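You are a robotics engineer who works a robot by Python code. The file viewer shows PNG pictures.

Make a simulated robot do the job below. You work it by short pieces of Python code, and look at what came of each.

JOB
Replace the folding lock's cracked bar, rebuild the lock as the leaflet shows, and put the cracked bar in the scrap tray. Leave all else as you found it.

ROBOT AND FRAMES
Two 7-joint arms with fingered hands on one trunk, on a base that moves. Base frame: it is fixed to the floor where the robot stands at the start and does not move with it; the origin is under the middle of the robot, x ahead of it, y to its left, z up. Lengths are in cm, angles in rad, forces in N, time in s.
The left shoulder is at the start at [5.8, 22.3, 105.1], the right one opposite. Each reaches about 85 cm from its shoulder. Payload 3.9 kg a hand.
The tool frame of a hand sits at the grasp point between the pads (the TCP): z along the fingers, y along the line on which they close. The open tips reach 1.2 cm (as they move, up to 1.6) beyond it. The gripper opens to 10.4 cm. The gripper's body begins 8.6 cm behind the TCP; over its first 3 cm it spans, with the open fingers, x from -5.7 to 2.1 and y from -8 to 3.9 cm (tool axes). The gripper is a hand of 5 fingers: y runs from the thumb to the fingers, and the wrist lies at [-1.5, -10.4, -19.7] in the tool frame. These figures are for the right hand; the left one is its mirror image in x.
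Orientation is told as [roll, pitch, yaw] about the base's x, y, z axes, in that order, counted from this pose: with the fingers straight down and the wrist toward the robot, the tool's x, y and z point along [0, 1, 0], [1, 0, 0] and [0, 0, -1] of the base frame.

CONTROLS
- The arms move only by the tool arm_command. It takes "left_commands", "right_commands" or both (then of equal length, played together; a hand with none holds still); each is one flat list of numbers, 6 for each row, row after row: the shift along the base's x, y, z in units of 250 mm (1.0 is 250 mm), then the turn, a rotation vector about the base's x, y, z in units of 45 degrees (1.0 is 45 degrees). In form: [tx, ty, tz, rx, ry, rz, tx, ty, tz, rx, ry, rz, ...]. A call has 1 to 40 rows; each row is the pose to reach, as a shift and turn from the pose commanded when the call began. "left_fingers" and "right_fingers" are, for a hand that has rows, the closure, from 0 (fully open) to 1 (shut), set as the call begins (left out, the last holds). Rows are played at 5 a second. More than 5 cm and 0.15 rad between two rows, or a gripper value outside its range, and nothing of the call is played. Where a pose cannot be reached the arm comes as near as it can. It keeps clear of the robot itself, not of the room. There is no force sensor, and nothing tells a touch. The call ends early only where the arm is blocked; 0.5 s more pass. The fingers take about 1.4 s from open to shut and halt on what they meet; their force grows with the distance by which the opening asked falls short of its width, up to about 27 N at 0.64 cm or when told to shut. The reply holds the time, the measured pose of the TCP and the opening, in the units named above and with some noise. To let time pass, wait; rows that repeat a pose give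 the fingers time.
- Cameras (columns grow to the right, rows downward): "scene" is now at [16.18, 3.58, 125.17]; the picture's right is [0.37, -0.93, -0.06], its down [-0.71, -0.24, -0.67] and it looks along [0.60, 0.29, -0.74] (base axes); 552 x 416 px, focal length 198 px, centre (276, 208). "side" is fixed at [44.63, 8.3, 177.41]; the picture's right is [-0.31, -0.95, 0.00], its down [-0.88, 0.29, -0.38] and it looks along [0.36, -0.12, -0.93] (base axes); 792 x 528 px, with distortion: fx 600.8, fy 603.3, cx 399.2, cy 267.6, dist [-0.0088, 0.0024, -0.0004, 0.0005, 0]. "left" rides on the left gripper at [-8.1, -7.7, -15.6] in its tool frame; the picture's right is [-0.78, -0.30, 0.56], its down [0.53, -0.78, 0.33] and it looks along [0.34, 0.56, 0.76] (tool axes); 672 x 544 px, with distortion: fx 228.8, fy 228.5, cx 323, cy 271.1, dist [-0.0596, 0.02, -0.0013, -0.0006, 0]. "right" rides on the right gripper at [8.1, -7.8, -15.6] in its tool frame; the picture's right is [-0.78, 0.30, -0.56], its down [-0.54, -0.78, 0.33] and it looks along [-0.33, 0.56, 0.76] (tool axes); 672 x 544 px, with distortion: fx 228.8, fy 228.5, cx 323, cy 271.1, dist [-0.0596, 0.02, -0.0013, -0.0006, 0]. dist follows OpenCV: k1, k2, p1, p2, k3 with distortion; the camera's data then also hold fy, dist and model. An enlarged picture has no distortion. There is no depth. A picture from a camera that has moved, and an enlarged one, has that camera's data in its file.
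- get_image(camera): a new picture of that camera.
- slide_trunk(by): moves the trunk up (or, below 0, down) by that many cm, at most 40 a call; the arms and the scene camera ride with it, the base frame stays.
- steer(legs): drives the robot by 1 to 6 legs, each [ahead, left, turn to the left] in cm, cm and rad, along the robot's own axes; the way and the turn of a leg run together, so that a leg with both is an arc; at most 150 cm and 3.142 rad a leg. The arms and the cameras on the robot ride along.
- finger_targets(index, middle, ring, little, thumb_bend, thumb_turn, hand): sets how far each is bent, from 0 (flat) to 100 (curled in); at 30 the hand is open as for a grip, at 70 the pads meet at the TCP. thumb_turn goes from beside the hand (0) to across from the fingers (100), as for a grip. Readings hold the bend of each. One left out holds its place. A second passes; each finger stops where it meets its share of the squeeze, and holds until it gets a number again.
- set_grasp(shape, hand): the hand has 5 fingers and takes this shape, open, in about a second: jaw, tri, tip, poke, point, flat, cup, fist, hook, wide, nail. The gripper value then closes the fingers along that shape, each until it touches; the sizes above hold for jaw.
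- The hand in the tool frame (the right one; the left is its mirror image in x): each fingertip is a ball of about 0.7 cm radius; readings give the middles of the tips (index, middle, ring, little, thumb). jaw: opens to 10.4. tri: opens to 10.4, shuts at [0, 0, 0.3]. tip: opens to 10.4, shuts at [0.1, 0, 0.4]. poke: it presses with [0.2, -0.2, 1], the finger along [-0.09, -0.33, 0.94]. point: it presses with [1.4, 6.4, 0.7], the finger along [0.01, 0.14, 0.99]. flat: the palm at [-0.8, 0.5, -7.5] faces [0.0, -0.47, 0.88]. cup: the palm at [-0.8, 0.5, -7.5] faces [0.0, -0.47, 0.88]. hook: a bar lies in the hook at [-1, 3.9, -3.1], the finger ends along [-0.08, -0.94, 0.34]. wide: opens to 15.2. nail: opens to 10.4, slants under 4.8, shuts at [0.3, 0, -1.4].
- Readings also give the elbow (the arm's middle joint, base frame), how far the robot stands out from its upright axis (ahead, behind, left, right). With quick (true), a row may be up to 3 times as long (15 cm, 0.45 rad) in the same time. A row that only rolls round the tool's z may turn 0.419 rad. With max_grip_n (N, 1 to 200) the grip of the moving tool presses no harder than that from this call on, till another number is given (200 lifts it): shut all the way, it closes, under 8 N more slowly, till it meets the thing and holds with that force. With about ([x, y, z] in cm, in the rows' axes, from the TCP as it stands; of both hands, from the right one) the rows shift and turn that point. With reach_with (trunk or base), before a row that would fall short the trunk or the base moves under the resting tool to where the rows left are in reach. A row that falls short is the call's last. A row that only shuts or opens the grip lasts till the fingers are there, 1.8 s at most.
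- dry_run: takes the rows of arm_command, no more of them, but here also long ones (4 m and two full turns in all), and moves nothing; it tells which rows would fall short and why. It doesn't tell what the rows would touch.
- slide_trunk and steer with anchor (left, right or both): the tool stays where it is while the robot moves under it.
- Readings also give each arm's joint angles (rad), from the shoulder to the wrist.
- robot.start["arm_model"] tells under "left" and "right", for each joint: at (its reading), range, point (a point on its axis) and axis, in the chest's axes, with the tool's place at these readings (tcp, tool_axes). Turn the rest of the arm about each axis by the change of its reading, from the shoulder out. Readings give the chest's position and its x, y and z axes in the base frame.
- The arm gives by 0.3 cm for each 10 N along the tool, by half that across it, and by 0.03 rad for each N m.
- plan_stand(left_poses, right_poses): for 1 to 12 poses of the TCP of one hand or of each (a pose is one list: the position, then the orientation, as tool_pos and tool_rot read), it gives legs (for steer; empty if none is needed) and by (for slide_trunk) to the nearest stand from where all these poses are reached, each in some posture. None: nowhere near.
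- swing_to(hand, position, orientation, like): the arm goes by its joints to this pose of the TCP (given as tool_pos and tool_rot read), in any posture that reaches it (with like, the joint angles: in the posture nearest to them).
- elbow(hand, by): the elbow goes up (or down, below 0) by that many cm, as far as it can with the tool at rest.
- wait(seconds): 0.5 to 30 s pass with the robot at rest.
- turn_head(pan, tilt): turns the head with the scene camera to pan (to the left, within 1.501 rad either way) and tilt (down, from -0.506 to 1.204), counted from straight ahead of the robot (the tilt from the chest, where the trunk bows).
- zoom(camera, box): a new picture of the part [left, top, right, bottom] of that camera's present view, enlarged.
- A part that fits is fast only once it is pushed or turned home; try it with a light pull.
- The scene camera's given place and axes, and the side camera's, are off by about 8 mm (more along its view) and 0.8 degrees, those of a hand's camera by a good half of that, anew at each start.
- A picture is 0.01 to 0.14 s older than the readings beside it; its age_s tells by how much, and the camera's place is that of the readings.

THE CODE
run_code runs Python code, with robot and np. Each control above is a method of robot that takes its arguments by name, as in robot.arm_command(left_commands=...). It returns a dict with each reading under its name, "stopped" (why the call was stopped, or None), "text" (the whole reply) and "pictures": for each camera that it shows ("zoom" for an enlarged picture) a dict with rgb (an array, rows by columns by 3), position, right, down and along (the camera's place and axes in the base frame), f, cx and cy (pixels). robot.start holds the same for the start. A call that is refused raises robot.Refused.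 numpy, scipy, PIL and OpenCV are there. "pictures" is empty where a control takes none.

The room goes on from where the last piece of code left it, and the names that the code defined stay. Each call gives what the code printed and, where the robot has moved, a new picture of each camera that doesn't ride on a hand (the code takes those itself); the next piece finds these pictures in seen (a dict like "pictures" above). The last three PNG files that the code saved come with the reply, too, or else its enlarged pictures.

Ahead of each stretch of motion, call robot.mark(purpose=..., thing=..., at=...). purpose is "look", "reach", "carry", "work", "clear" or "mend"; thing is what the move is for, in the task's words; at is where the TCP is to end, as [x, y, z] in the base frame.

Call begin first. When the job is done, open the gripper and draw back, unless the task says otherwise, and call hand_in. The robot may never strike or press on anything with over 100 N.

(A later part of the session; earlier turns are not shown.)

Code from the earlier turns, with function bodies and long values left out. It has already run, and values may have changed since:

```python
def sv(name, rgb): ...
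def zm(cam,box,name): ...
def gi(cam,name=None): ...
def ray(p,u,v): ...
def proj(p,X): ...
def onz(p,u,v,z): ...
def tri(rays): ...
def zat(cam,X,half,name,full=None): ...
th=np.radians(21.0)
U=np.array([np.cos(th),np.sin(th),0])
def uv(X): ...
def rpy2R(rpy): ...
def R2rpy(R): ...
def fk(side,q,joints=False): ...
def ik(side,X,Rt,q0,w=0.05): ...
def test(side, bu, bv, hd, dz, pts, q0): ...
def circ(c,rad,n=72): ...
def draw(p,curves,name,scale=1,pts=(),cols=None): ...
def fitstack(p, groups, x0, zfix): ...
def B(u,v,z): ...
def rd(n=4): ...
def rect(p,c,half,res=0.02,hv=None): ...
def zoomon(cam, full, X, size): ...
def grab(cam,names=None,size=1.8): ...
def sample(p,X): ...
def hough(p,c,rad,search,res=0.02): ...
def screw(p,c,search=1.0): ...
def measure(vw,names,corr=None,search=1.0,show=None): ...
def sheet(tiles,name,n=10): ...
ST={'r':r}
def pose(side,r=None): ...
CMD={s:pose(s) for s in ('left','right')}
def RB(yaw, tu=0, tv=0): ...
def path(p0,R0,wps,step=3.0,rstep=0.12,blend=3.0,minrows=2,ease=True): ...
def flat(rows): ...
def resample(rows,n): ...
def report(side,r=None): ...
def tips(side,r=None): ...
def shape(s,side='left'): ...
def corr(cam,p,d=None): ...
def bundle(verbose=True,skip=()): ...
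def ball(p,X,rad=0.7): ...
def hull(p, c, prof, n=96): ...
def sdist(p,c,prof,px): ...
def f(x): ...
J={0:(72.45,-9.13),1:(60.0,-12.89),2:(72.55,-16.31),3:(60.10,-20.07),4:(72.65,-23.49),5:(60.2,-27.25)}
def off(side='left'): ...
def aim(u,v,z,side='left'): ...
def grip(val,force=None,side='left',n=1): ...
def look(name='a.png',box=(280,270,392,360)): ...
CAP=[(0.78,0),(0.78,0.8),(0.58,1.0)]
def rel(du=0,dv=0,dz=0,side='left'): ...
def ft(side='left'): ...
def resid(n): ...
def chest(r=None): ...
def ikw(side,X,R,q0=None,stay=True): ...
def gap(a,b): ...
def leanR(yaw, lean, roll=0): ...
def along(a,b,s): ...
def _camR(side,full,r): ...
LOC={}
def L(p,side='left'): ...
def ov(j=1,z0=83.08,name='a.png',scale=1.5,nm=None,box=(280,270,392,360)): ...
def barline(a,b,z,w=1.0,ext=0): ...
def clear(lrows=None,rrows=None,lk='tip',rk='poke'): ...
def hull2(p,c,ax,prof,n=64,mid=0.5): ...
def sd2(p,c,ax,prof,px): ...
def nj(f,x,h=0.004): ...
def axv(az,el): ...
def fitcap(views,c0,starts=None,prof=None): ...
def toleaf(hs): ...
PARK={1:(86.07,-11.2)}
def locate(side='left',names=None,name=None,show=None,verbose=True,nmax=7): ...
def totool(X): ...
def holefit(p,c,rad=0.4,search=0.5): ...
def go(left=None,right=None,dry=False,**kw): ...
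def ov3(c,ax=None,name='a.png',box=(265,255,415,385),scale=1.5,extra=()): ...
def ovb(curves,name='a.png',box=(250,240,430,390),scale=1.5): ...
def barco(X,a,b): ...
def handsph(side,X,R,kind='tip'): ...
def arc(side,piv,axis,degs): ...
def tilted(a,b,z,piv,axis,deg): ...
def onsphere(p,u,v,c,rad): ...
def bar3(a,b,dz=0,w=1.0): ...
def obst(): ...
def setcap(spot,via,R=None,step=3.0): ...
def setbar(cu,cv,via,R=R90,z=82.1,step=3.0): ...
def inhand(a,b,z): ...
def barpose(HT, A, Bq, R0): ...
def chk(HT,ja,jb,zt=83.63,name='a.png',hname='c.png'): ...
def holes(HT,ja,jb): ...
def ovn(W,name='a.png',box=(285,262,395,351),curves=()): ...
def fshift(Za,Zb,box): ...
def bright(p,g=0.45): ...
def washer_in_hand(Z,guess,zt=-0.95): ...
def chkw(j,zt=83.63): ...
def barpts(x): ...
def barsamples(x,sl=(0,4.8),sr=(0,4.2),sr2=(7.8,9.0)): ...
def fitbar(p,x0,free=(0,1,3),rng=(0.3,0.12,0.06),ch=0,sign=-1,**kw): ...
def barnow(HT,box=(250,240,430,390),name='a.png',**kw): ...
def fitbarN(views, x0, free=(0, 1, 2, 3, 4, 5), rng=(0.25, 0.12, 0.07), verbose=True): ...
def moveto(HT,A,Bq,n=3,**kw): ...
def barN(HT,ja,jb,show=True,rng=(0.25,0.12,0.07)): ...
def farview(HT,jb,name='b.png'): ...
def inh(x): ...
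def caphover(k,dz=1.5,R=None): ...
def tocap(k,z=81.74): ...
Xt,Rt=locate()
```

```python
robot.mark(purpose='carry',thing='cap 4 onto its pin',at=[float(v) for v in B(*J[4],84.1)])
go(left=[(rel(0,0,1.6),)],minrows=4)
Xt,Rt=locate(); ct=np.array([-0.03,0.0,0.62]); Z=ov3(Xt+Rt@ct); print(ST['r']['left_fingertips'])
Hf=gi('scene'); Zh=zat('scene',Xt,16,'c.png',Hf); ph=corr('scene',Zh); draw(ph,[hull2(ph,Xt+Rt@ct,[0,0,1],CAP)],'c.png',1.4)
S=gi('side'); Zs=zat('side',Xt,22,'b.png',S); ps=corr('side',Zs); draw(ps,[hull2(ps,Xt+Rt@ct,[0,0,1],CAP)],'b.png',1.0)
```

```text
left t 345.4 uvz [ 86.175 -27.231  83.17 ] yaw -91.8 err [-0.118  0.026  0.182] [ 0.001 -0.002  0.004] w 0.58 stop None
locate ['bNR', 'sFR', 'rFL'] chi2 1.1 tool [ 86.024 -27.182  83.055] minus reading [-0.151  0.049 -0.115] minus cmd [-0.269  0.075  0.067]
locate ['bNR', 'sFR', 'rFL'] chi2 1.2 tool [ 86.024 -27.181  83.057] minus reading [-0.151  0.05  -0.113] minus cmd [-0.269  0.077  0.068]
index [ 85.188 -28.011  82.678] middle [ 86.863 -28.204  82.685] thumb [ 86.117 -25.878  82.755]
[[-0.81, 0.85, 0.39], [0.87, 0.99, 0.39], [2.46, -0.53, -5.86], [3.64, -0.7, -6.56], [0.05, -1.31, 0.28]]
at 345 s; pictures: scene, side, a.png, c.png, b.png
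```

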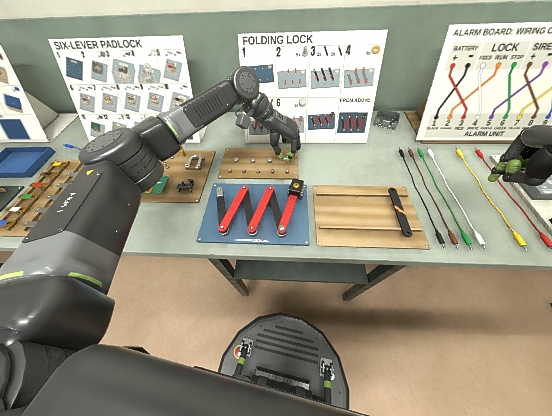

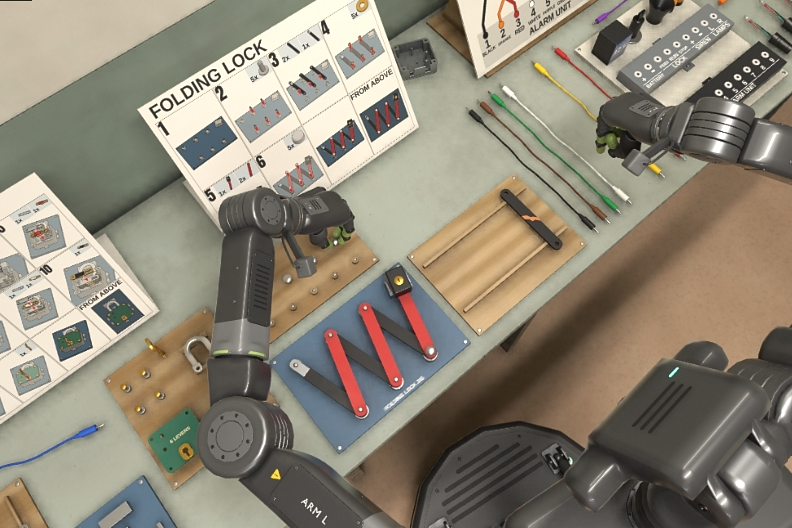

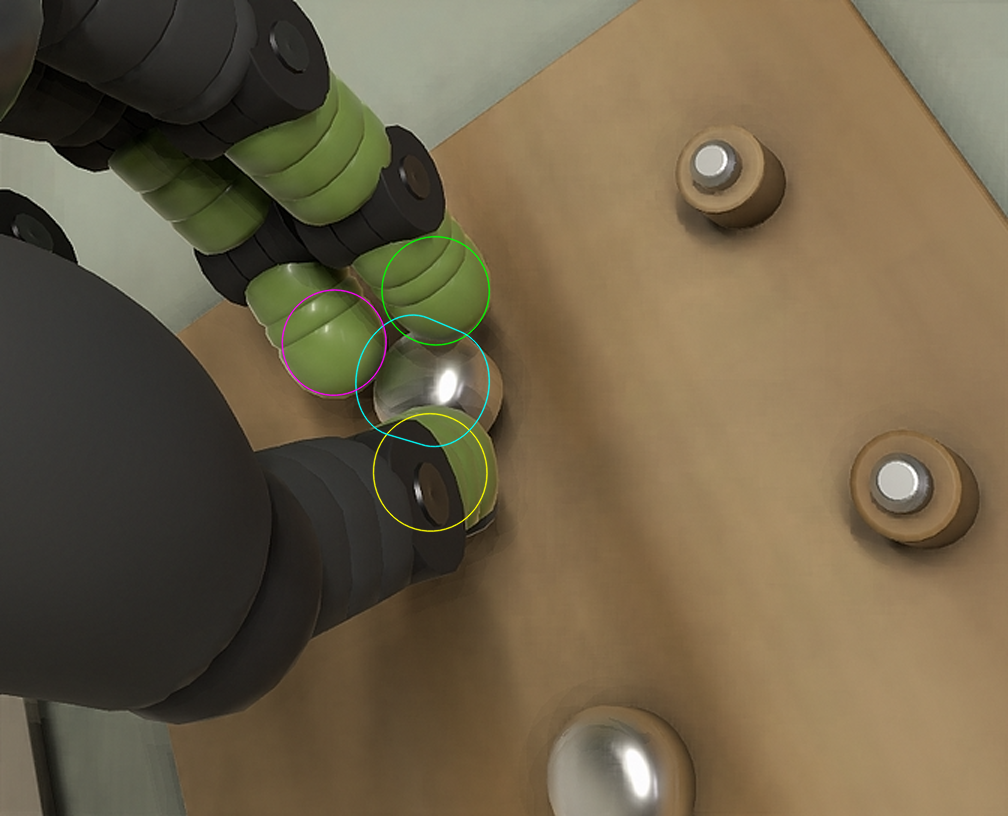

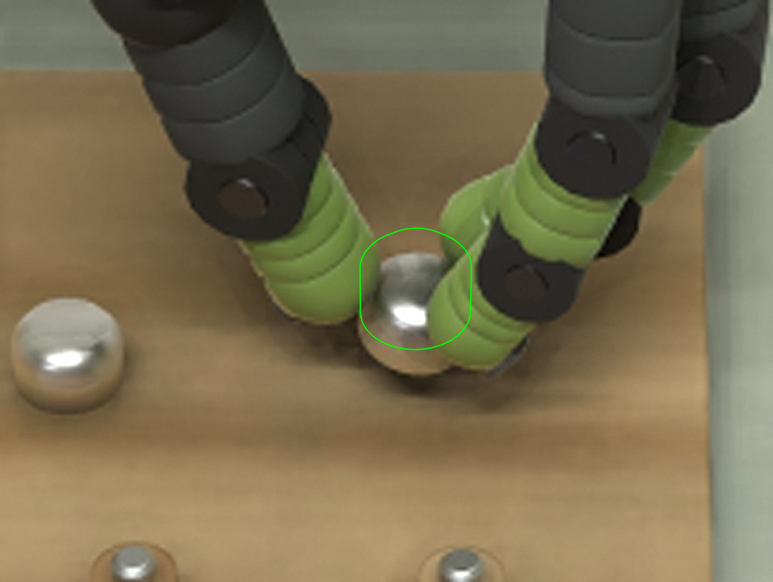

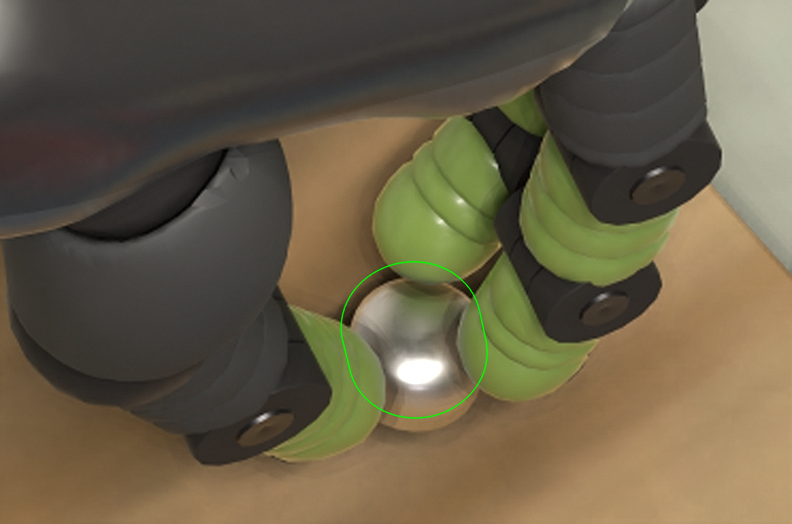

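```python
p=L(Z)
V=[(ph,np.array([(415,253),(388,262),(359,322),(375,358),(415,375),(445,368)])/1.4),(ps,np.array([(415,279),(375,291),(352,325),(420,431),(460,418),(478,398),(465,297)],float)),(p,np.array([(503,398),(497,370),(480,345),(495,428),(374,395),(385,362)])/1.5)]
o=fitcap(V,Xt+Rt@np.array([0,0,1.05]),starts=[(a_,e_) for a_ in np.radians([0,90,180,270]) for e_ in np.radians([60,80])])
for r_,x_ in o[:4]: print(round(r_,3),uv(x_[:3]),uv(axv(*x_[3:])),(Rt.T@(x_[:3]-Xt)).round(2))
x_=o[0][1]; c=x_[:3]; ax=axv(*x_[3:])
draw(p,[hull2(p,c,ax,CAP)],'a.png',1.5); draw(ps,[hull2(ps,c,ax,CAP)],'b.png',1.0); draw(ph,[hull2(ph,c,ax,CAP),hull2(ph,B(*PARK[3],81.1),[0,0,1],CAP)],'c.png',1.4)
```

```text
Traceback (most recent call last):
  File "code59", line 17, in fitcap
    s=least_squares(f,np.r_[c0,az,el],jac=lambda x:nj(f,x),max_nfev=30); out.append((float(np.sqrt(np.mean(s.fun**2))),s.x))
  File "code59", line 16, in <lambda>
    f=lambda x:np.concatenate([sd2(p,x[:3],axv(*x[3:]),prof,px) for p,px in views])
                                           ~~~^^^^^^^^
  File "code59", line 12, in axv
    def axv(az,el): return B(np.cos(az)*np.cos(el),np.sin(az)*np.cos(el),np.sin(el))
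                           ~^^^^^^^^^^^^^^^^^^^^^^^^^^^^^^^^^^^^^^^^^^^^^^^^^^^^^^^^
  File "code18", line 2, in B
    def B(u,v,z): return U*u+V*v+np.array([0,0,z])
                             ~^~
TypeError: can't multiply sequence by non-int of type 'numpy.float64'
at 345 s; pictures: none, as the robot has not moved
```

```python
VV=V; V=np.cross([0,0,1.],U); print(U,V,th,uv(CMD['left'][0]))
o=fitcap(VV,Xt+Rt@np.array([0,0,1.05]),starts=[(a_,e_) for a_ in np.radians([0,90,180,270]) for e_ in np.radians([60,80])])
for r_,x_ in o[:4]: print(round(r_,3),uv(x_[:3]),uv(axv(*x_[3:])),(Rt.T@(x_[:3]-Xt)).round(2))
x_=o[0][1]; c=x_[:3]; ax=axv(*x_[3:])
draw(p,[hull2(p,c,ax,CAP)],'a.png',1.5); draw(ps,[hull2(ps,c,ax,CAP)],'b.png',1.0); draw(ph,[hull2(ph,c,ax,CAP),hull2(ph,B(*PARK[3],81.1),[0,0,1],CAP)],'c.png',1.4)
```

```text
[0.934 0.358 0.   ] [-0.358  0.934  0.   ] 0.3665191429188092 [ 86.293 -27.257  82.988]
0.024 [ 86.065 -27.223  81.902] [-0.017 -0.18   0.983] [0.04 0.02 1.15]
0.024 [ 86.065 -27.223  81.903] [-0.017 -0.18   0.983] [0.04 0.02 1.15]
0.024 [ 86.065 -27.223  81.903] [-0.017 -0.18   0.983] [0.04 0.02 1.15]
0.024 [ 86.065 -27.223  81.902] [-0.017 -0.181  0.983] [0.04 0.02 1.15]
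at 345 s; pictures: a.png, b.png, c.png
```

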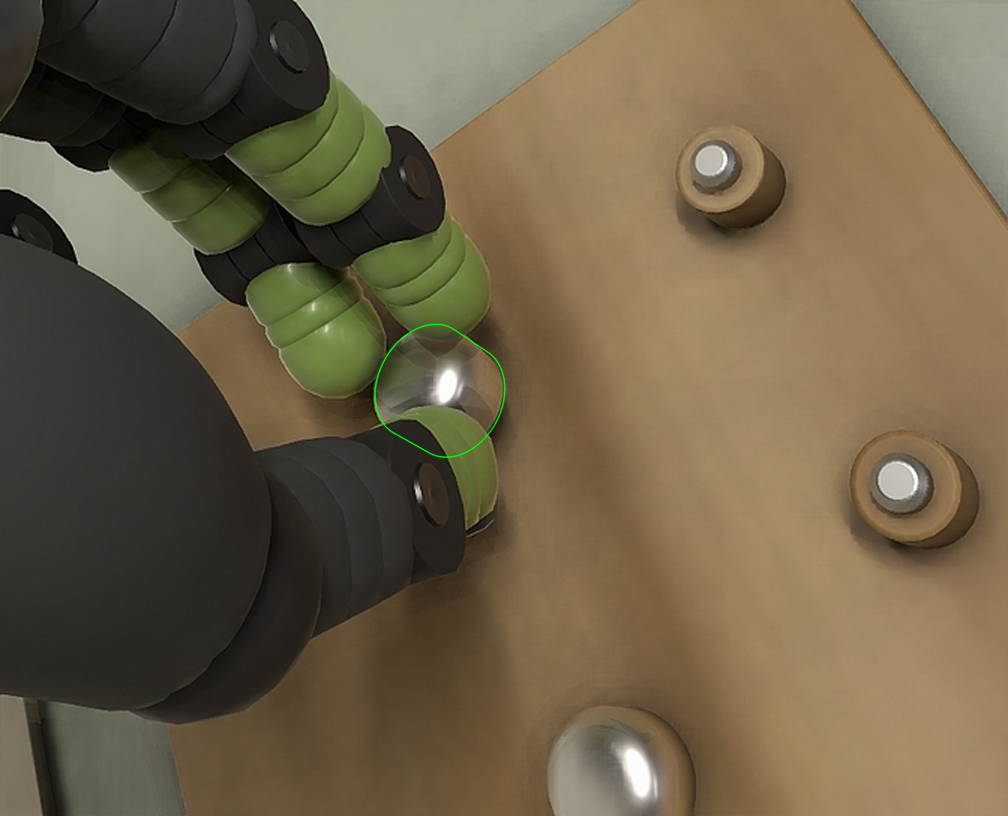

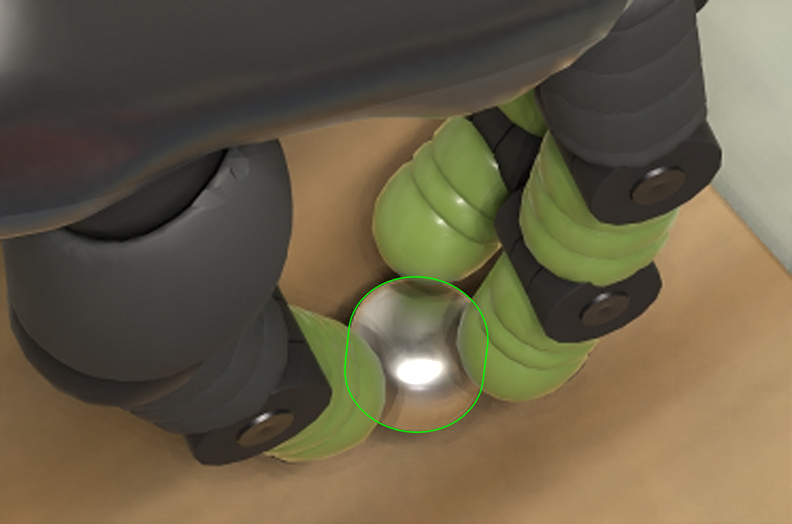

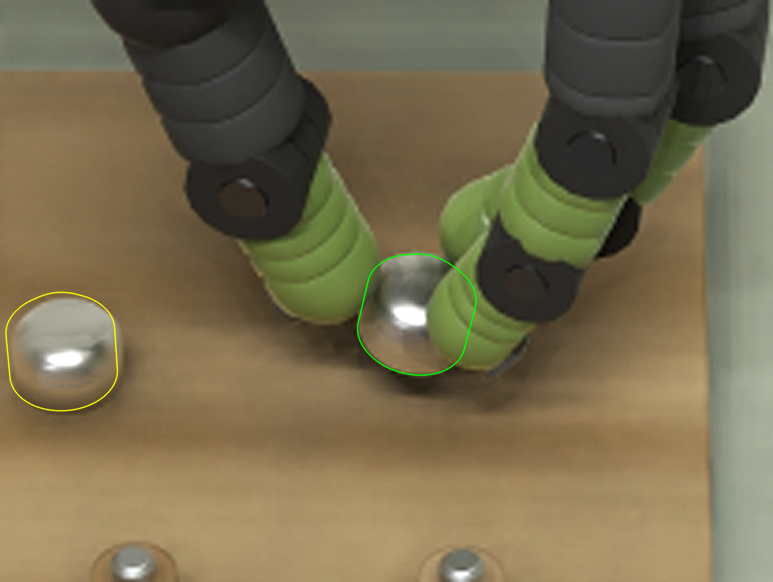

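```python
robot.mark(purpose='mend',thing='grip on cap 4, which hangs too low in the tips',at=[float(v) for v in B(86.05,-27.2,81.8)])
RC2=leanR(-92,3,0)
go(left=[(rel(0,0,-0.85),)],minrows=3)
go(left=[(rel(),)],minrows=1,lf=0.79)
go(left=[(rel(0.02,0.0,-0.45),RC2)],minrows=2)
Z=ov3(B(86.06,-27.2,81.08)); print(ST['r']['left_fingertips'])
Xt,Rt=LOC['left_tool']
Hf=gi('scene'); Zh=zat('scene',Xt,14,'c.png',Hf); ph=corr('scene',Zh); draw(ph,[hull2(ph,B(86.06,-27.2,81.08),[0,0,1],CAP)],'c.png',1.6)
```

```text
left t 346.4 uvz [ 86.228 -27.316  82.41 ] yaw -91.8 err [-0.065 -0.058  0.272] [ 0.002 -0.004  0.004] w 0.5 stop None
left t 347.6 uvz [ 86.024 -27.291  82.34 ] yaw -91.8 err [-0.27  -0.033  0.202] [ 0.002 -0.004  0.004] w 2.09 stop None
left t 348.5 uvz [ 86.155 -27.255  81.95 ] yaw -91.8 err [-0.158  0.002  0.262] [ 0.004 -0.003  0.003] w 2.11 stop None
locate ['bNR', 'sFR', 'rFL'] chi2 1.1 tool [ 86.053 -27.167  81.877] minus reading [-0.102  0.088 -0.073] minus cmd [-0.26   0.09   0.189]
index [ 85.036 -28.981  81.601] middle [ 86.856 -29.012  81.56 ] thumb [ 86.085 -25.305  81.467]
[[-0.96, 1.83, 0.36], [0.86, 1.8, 0.41], [2.46, -0.72, -5.52], [3.58, -0.76, -6.17], [-0.03, -1.88, 0.32]]
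at 348 s; pictures: scene, side, a.png, c.png
```

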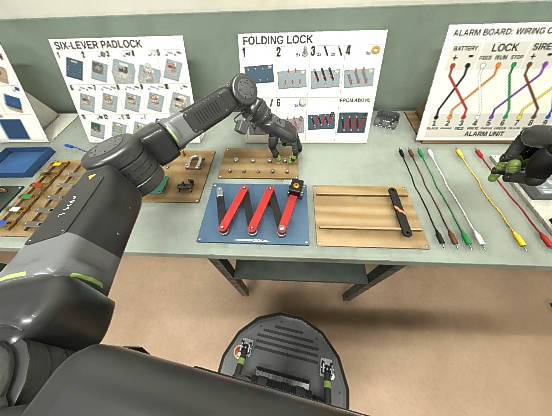

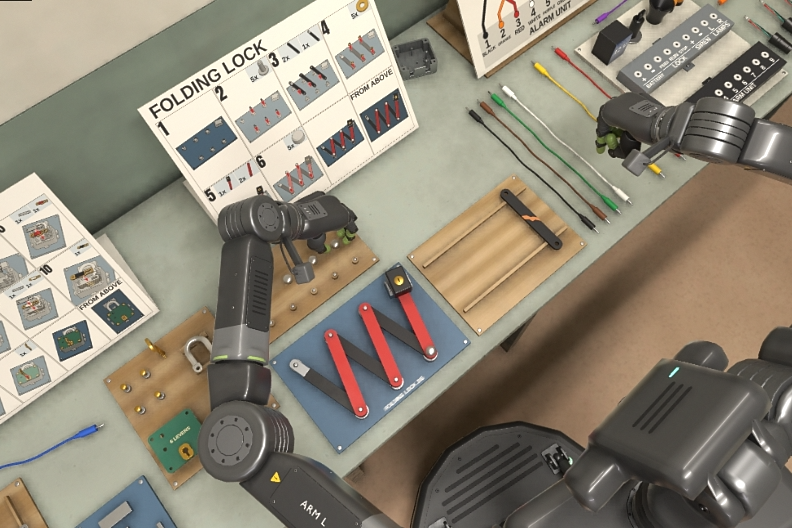

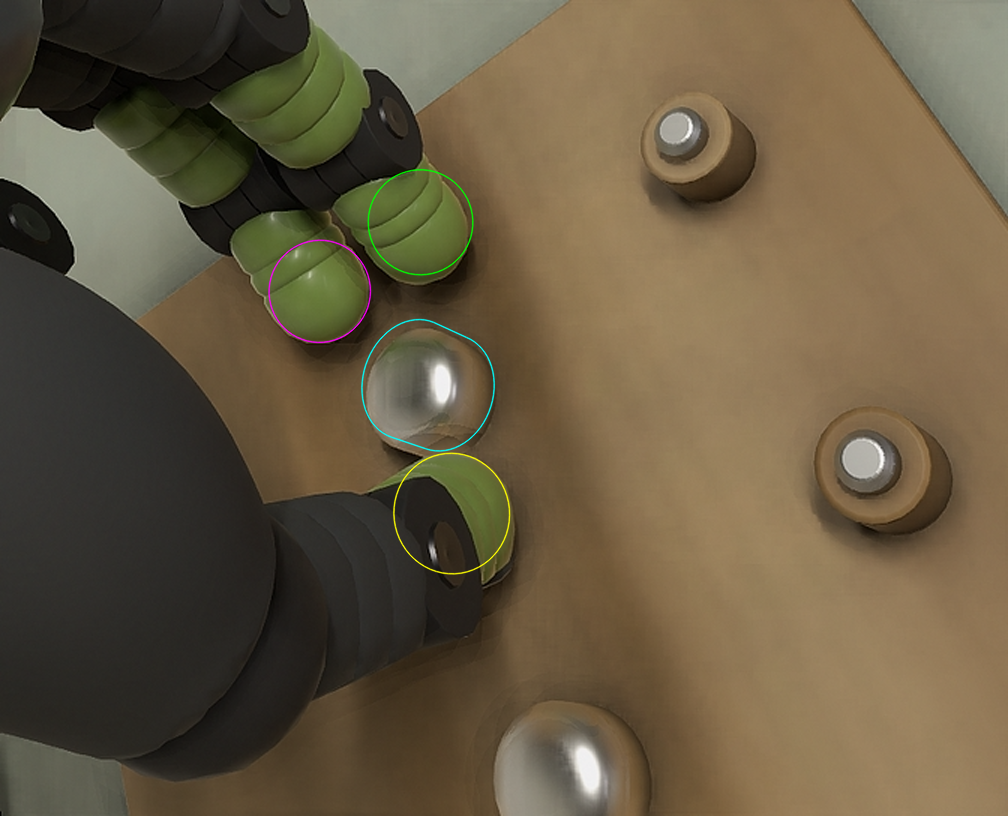

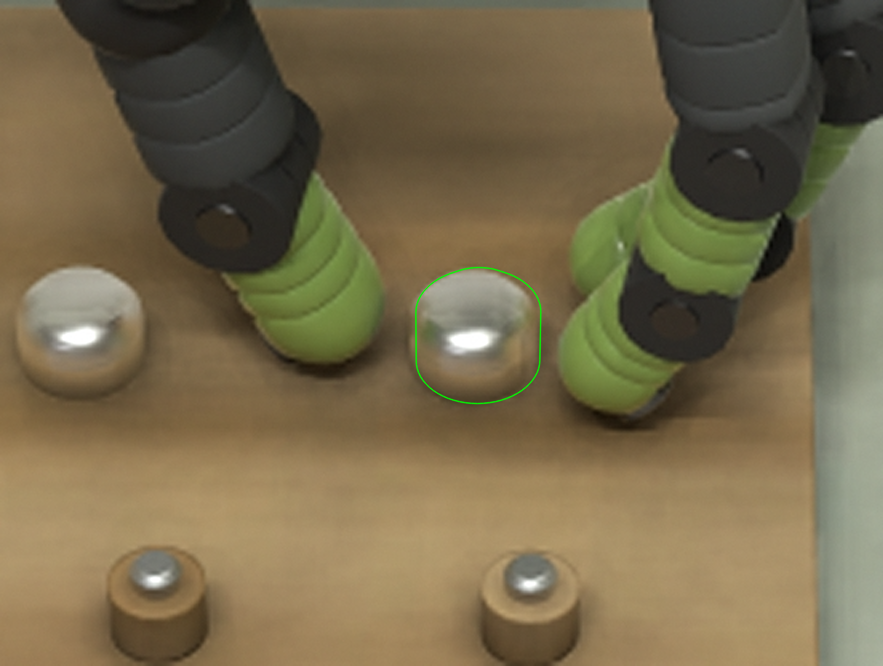

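```python
def ring():
    t=np.array(ST['r']['left_fingertips'])[[0,1,4]]; A=2*(t[1:,:2]-t[0,:2]); b=(t[1:,:2]**2).sum(1)-(t[0,:2]**2).sum(); c=np.linalg.solve(A,b)
    print('tips',t.tolist(),'ring',c.round(2),np.linalg.norm(t[0,:2]-c).round(2))
RC2=leanR(-92,2,0)
go(left=[(rel(0.0,0.03,-0.1),RC2)],minrows=1)
locate()
go(left=[(rel(),)],minrows=1,lf=0.93,grip=2)
ring(); Z=ov3(B(86.05,-27.13,81.08))
```

```text
left t 349.1 uvz [ 86.115 -27.219  81.91 ] yaw -91.9 err [-0.198  0.009  0.322] [ 0.003 -0.003  0.002] w 2.18 stop None
locate ['bNR', 'sFR', 'rFL'] chi2 2.8 tool [ 86.021 -27.136  81.856] minus reading [-0.094  0.083 -0.054] minus cmd [-0.292  0.092  0.268]
left t 350.2 uvz [ 86.179 -27.276  81.83 ] yaw -91.9 err [-0.134 -0.048  0.242] [ 0.004 -0.001  0.002] w 0.98 stop None
tips [[-0.88, 1.19, 0.38], [0.89, 1.16, 0.35], [0.02, -1.31, 0.32]] ring [-0.01  0.09] 1.4
locate ['bNR', 'sFR', 'rFL'] chi2 2.9 tool [ 86.089 -27.119  81.791] minus reading [-0.09   0.157 -0.039] minus cmd [-0.224  0.109  0.203]
index [ 85.17  -28.29   81.448] middle [ 86.94  -28.318  81.477] thumb [ 86.153 -25.821  81.431]
at 350 s; pictures: scene, side, a.png
```

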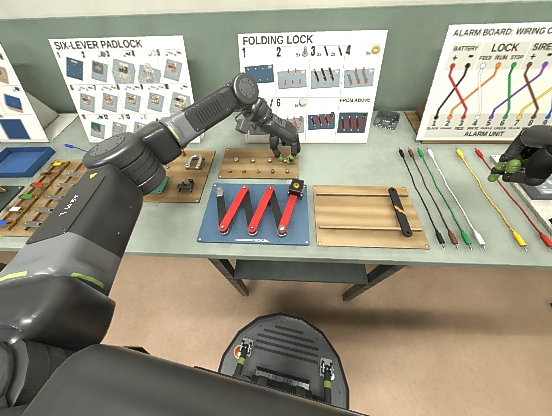

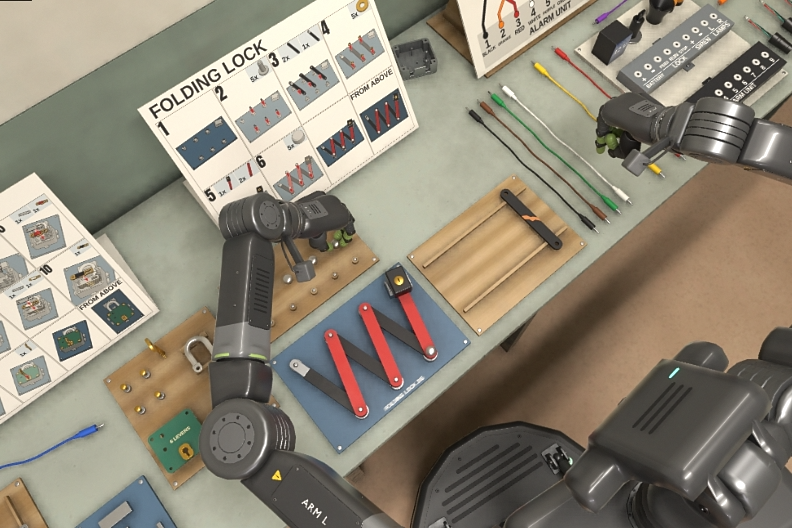

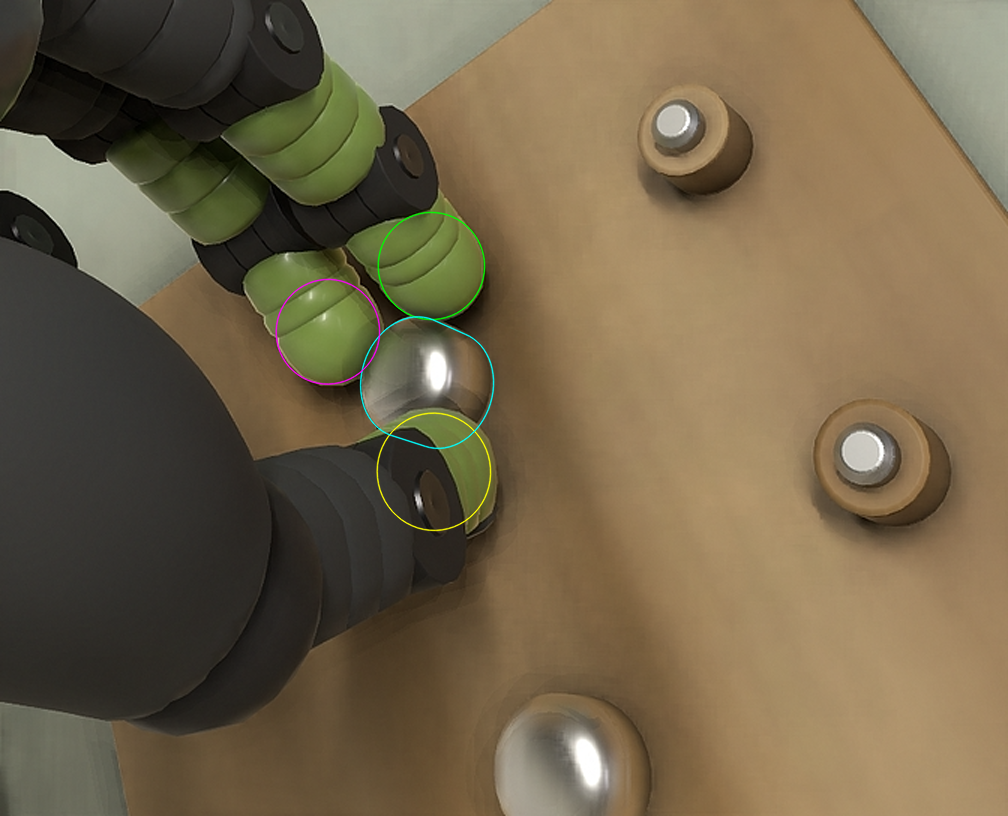

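```python
robot.mark(purpose='carry',thing='cap 4 onto its pin',at=[float(v) for v in B(*J[4],84.2)])
Xt,Rt=LOC['left_tool']; ct=Rt.T@(B(86.05,-27.13,81.08)-Xt); print(ct)
rows=np.zeros((5,6)); rows[:,2]=[0.1,0.2,0.35,0.6,0.9]
go(left=rows); ring()
def capviews(ct,axt=None):
    Xt,Rt=locate(); c=Xt+Rt@ct; ax=np.array([0,0,1.]) if axt is None else Rt@axt
    p=L(look('a.png',(300,295,380,360))); ph=corr('scene',zat('scene',c,12,'c.png',gi('scene'))); ps=corr('side',zat('side',c,20,'b.png',gi('side')))
    draw(p,[hull2(p,c,ax,CAP)],'a.png',1.2); draw(ps,[hull2(ps,c,ax,CAP)],'b.png',1.0); draw(ph,[hull2(ph,c,ax,CAP)],'c.png',1.4); print('cap model',uv(c))
    return p,ps,ph
p,ps,ph=capviews(ct)
```

```text
[-0.039 -0.009  0.711]
left t 351.5 uvz [ 86.128 -27.352  82.61 ] yaw -91.9 err [-0.185 -0.125  0.122] [ 0.002 -0.003  0.001] w 1.11 stop None
tips [[-0.85, 1.07, 0.28], [0.92, 1.06, 0.33], [0.04, -1.07, 0.2]] ring [0.03 0.18] 1.25
locate ['bNR', 'sFR', 'rFL'] chi2 2.5 tool [ 86.017 -27.26   82.61 ] minus reading [-0.112  0.093  0.   ] minus cmd [-0.297 -0.033  0.122]
cap model [ 85.979 -27.273  81.899]
at 352 s; pictures: scene, side, a.png, b.png, c.png
```

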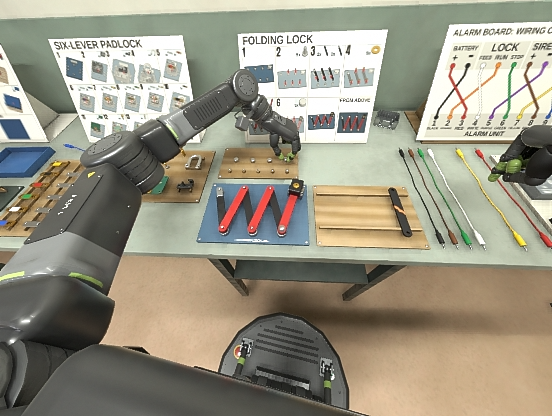

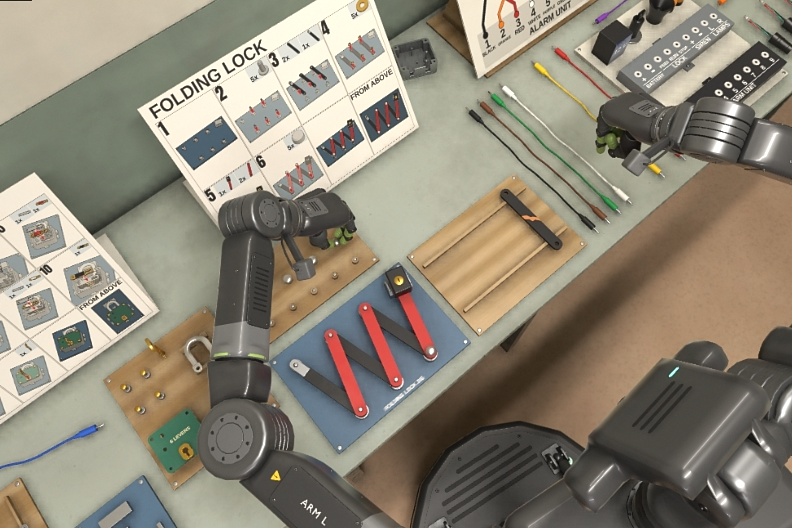

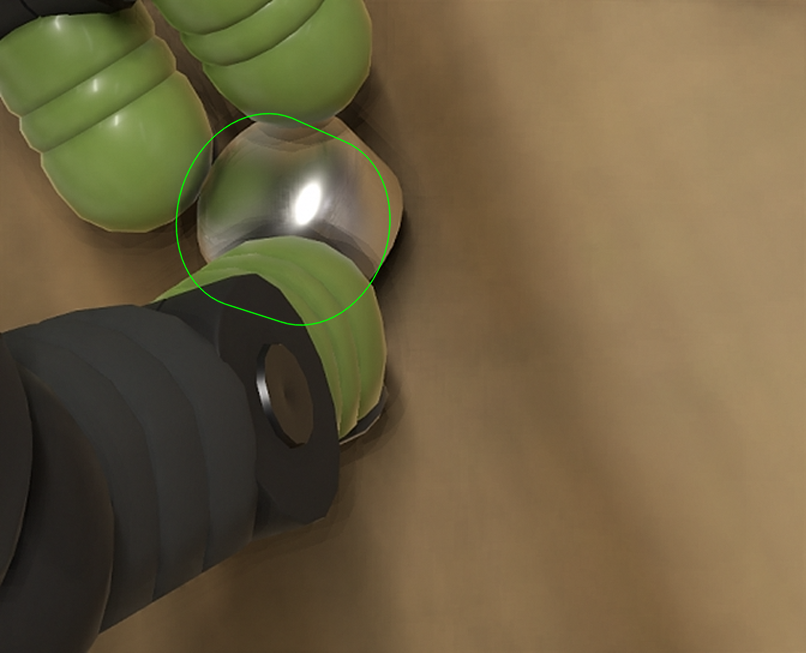

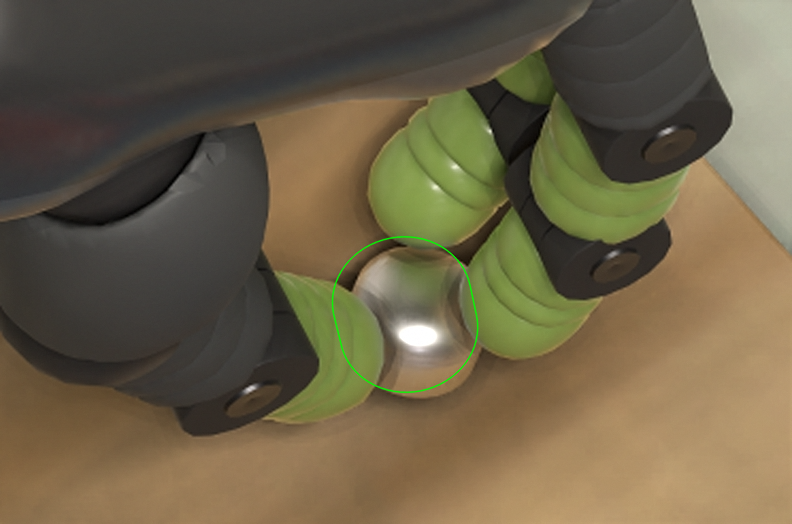

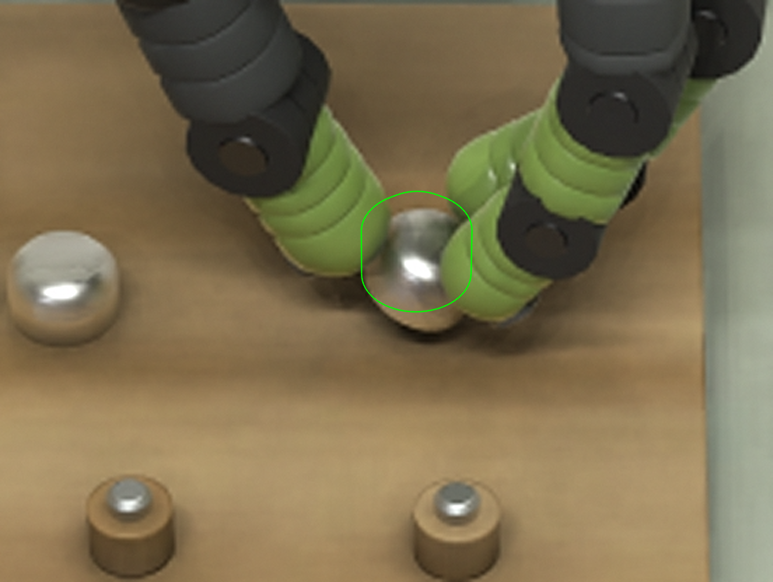

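```python
robot.mark(purpose='mend',thing='grip on cap 4, which tilts out of the round tips',at=[float(v) for v in B(86.05,-27.25,84.0)])
go(left=[(rel(0,0,-0.45),)],minrows=2)
go(left=[(rel(),)],minrows=1,lf=0.76)
go(left=[(rel(0,0,1.9),leanR(-92,0,0))],minrows=2)
S=gi('side'); Zs=zat('side',B(86,-27.2,81.1),22,'b.png',S); ps=corr('side',Zs); draw(ps,[hull2(ps,B(86.05,-27.2,81.08),[0,0,1],CAP)],'b.png',1.0)
Z=ov3(B(86.05,-27.2,81.08))
```

```text
left t 352.2 uvz [ 86.247 -27.237  82.31 ] yaw -91.9 err [-0.066 -0.01   0.272] [ 0.001 -0.001  0.001] w 1.11 stop None
left t 353.7 uvz [ 86.088 -27.262  82.09 ] yaw -91.9 err [-0.225 -0.035  0.052] [ 0.002 -0.002  0.002] w 2.49 stop None
left t 354.6 uvz [ 86.194 -27.238  84.05 ] yaw -91.7 err [-0.12  -0.011  0.112] [ 0.003 -0.002  0.005] w 2.59 stop None
locate ['bNR', 'sFR', 'rFL'] chi2 3.5 tool [ 86.    -27.246  83.92 ] minus reading [-0.194 -0.008 -0.13 ] minus cmd [-0.313 -0.019 -0.018]
index [ 85.094 -29.129  83.522] middle [ 86.812 -29.201  83.588] thumb [ 86.003 -25.215  83.626]
at 355 s; pictures: scene, side, b.png, a.png
```

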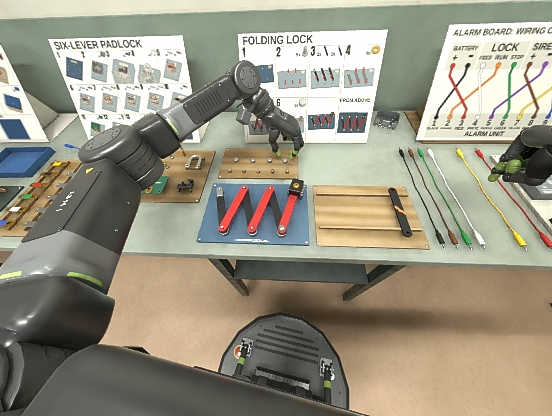

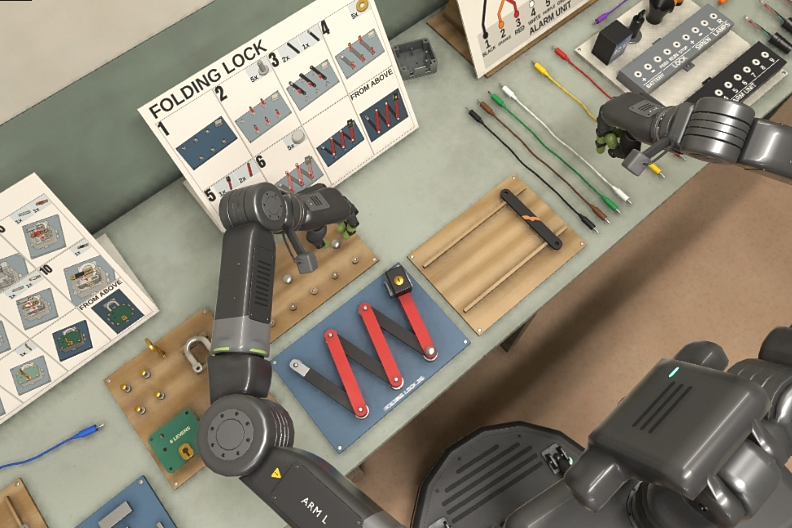

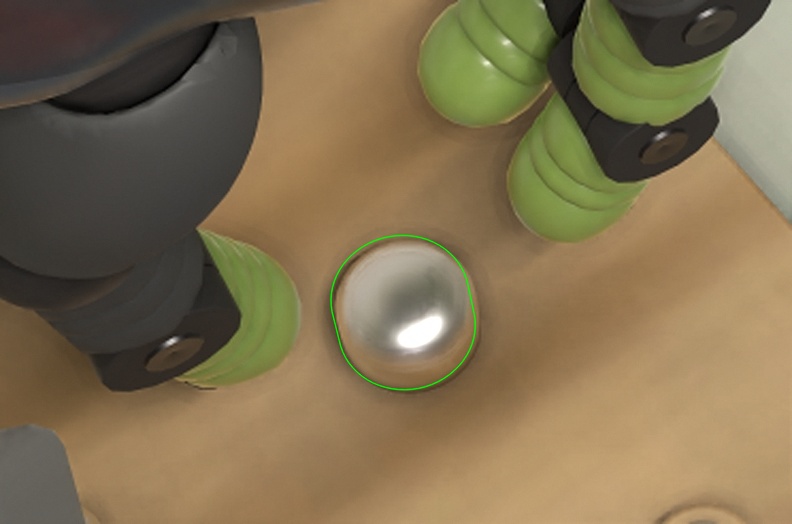

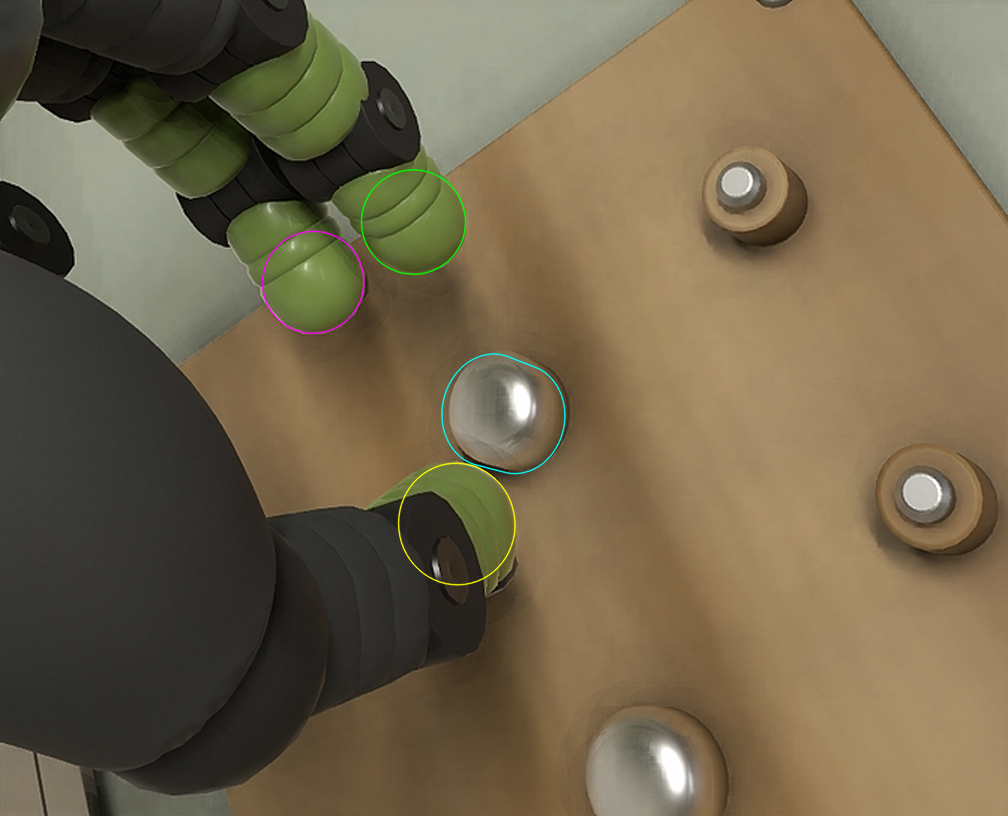

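```python
PARK[4]=(86.0,-27.24)
robot.mark(purpose='reach',thing='cap 4 on the parts board',at=[float(v) for v in B(*PARK[4],80.6)])
shape('nail')
go(left=[(rel(0,0,-1.0),)],minrows=4,lf=0.75,grip=5)
print(ST['r']['left_fingertips'],ST['r']['left_bend'])
Z=ov3(B(*PARK[4],81.08),box=(250,230,420,380))
Xt,Rt=LOC['left_tool']
Zh=zat('scene',Xt+np.array([0,0,0.5]),20,'c.png',gi('scene')); ph=corr('scene',Zh); tp=np.array(ST['r']['left_fingertips'])@Rt.T+Xt; draw(ph,[ball(ph,tp[0]),ball(ph,tp[4])],'c.png',1.8)
Zs=zat('side',Xt,30,'b.png',gi('side'))
```

```text
[[-0.1, 5.83, 0.15], [0.88, -0.32, -4.33], [2.54, -0.66, -5.62], [3.55, -0.83, -6.2], [0.03, -5.9, 0.16]] [30.0, 91.0, 95.0, 96.0, 33.0, 98.0] 9.91
left t 356.8 uvz [ 86.207 -27.286  83.14 ] yaw -91.9 err [-0.106 -0.059  0.202] [ 0.002 -0.005  0.001] w 3.73 stop None
[[-0.18, 2.27, -1.4], [0.87, -0.4, -4.77], [2.54, -0.66, -5.62], [3.55, -0.83, -6.2], [-0.2, -2.46, -1.46]] [70.0, 93.0, 95.0, 96.0, 44.0, 100.0]
locate ['bNR', 'sFR', 'rFL'] chi2 3.6 tool [ 86.048 -27.186  83.011] minus reading [-0.159  0.1   -0.129] minus cmd [-0.265  0.041  0.073]
index [ 85.791 -29.451  84.407] middle [ 86.914 -26.822  87.785] thumb [ 85.922 -24.723  84.475]
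at 357 s; pictures: scene, side, a.png, c.png, b.png
```

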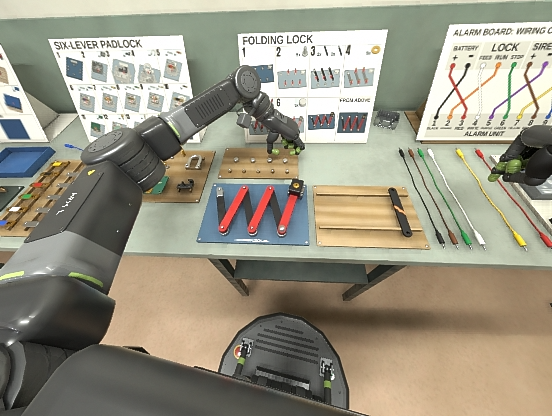

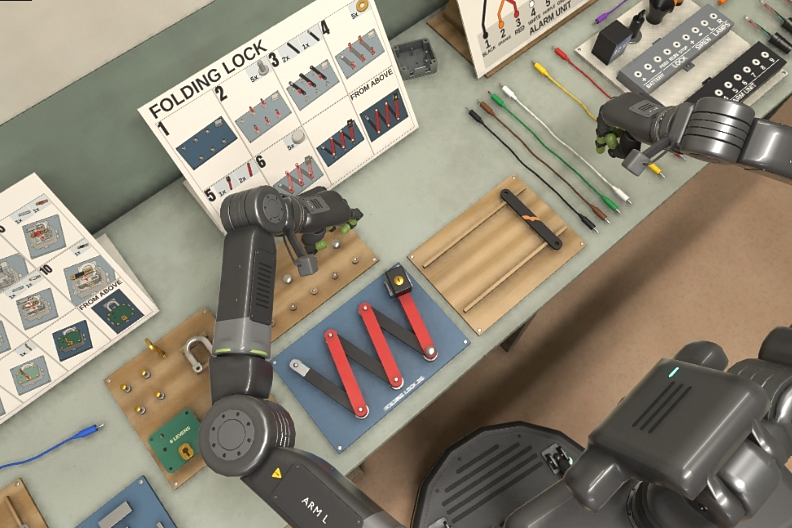

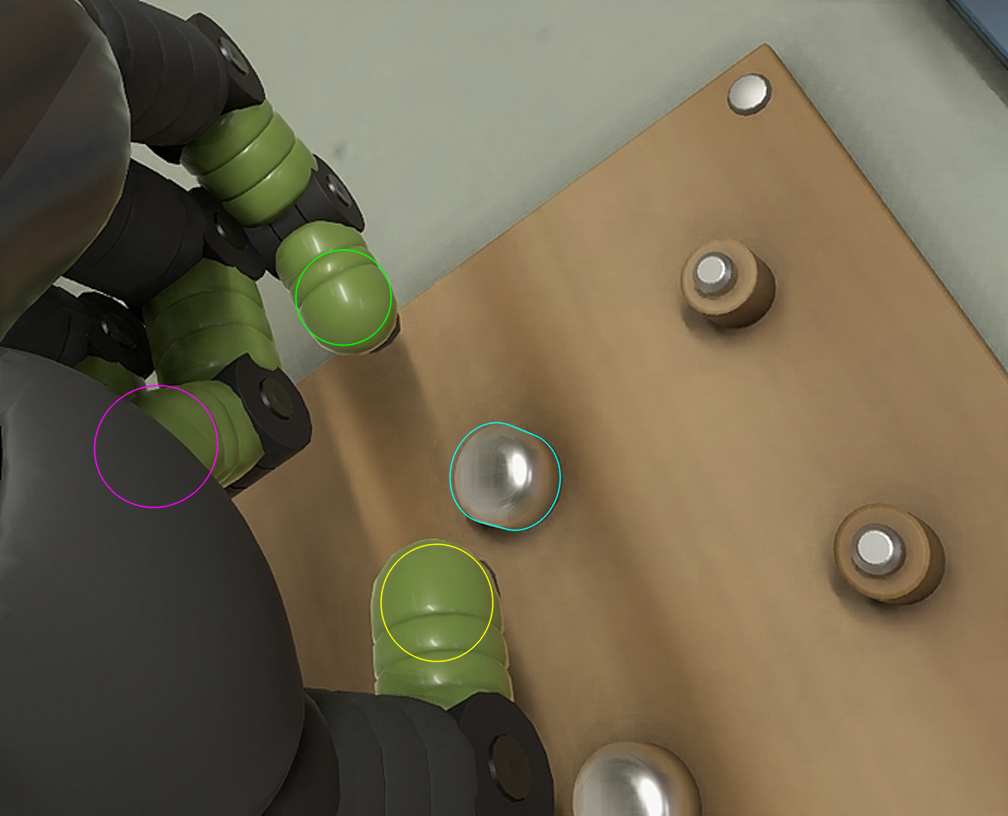

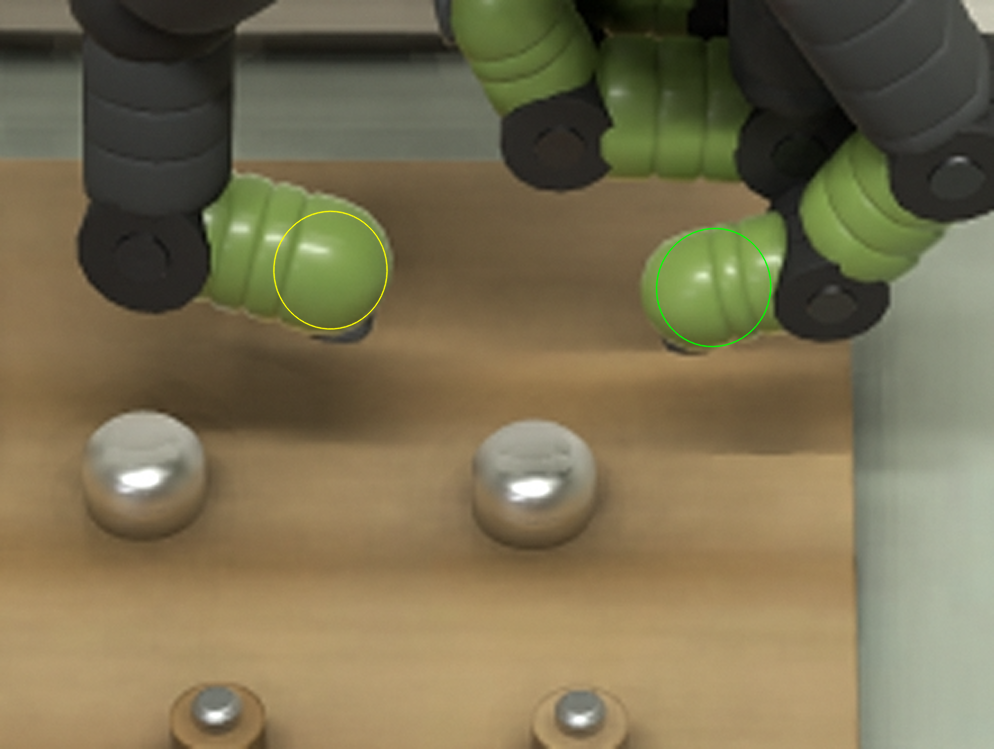

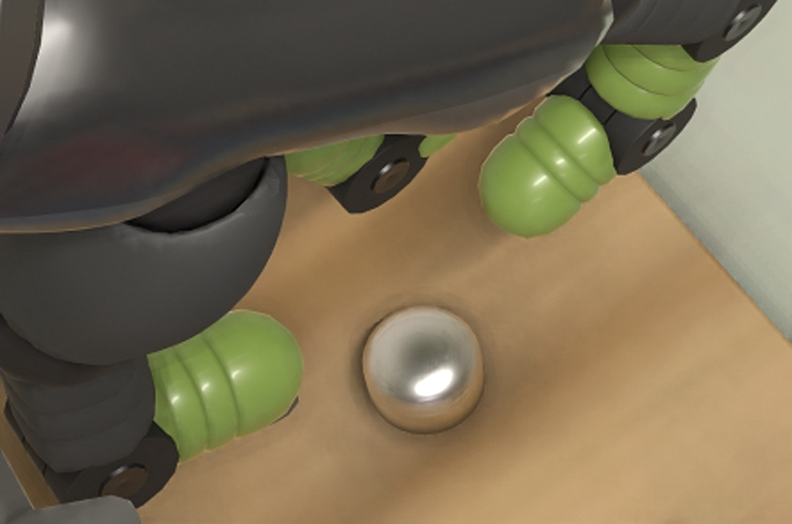

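```python
RN=leanR(-61,0,0); cn=np.array([-0.2,-0.08,-1.43]); OFFN=B(-0.25,0.05,0.1)
tg=B(*PARK[4],81.45+0.75)-RN@cn-OFFN; print(uv(tg))
go(left=[(tg+[0,0,1.2],RN),(tg,RN)],lf=0.8,step=3.0,rstep=0.13,blend=1.0)
print(ST['r']['left_fingertips'],ST['r']['left_bend'])
def nailview(c,ax=None,box=(265,265,400,385)):
    ax=np.array([0,0,1.]) if ax is None else ax
    Xt,Rt=locate(); tp=np.array(ST['r']['left_fingertips'])@Rt.T+Xt; m=(tp[0]+tp[4])/2
    print('index',uv(tp[0]),'thumb',uv(tp[4]),'mid',uv(m),'cap in tool rel mid',(Rt.T@(c-m)).round(2),'gap',np.linalg.norm(tp[0]-tp[4]).round(2))
    p=L(look('a.png',box)); ph=corr('scene',zat('scene',c,15,'c.png',gi('scene'))); ps=corr('side',zat('side',c,24,'b.png',gi('side')))
    for q,nm,sc in ((p,'a.png',1.3),(ps,'b.png',1.0),(ph,'c.png',1.5)): draw(q,[hull2(q,c,ax,CAP),ball(q,tp[4]),ball(q,tp[0])],nm,sc)
    return p,ps,ph
p,ps,ph=nailview(B(*PARK[4],81.08))
```

```text
[ 86.464 -27.263  80.67 ]
left t 358.9 uvz [ 86.224 -27.271  80.78 ] yaw -60.8 err [-0.24  -0.008  0.11 ] [ 0.009 -0.001  0.003] w 2.03 stop None
[[-0.28, 1.73, -1.22], [0.92, -0.4, -4.75], [2.48, -0.64, -5.45], [3.55, -0.83, -6.2], [-0.36, -1.82, -1.58]] [72.0, 93.0, 95.0, 96.0, 50.0, 100.0]
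locate ['bNR', 'sFR', 'rFL'] chi2 1.6 tool [ 86.158 -27.217  80.827] minus reading [-0.066  0.055  0.047] minus cmd [-0.306  0.047  0.157]
index [ 86.752 -28.872  82.038] thumb [ 84.954 -25.812  82.413] mid [ 85.853 -27.342  82.225] cap in tool rel mid [ 0.17 -0.01  1.15] gap 3.57
at 359 s; pictures: scene, side, a.png, b.png, c.png
```

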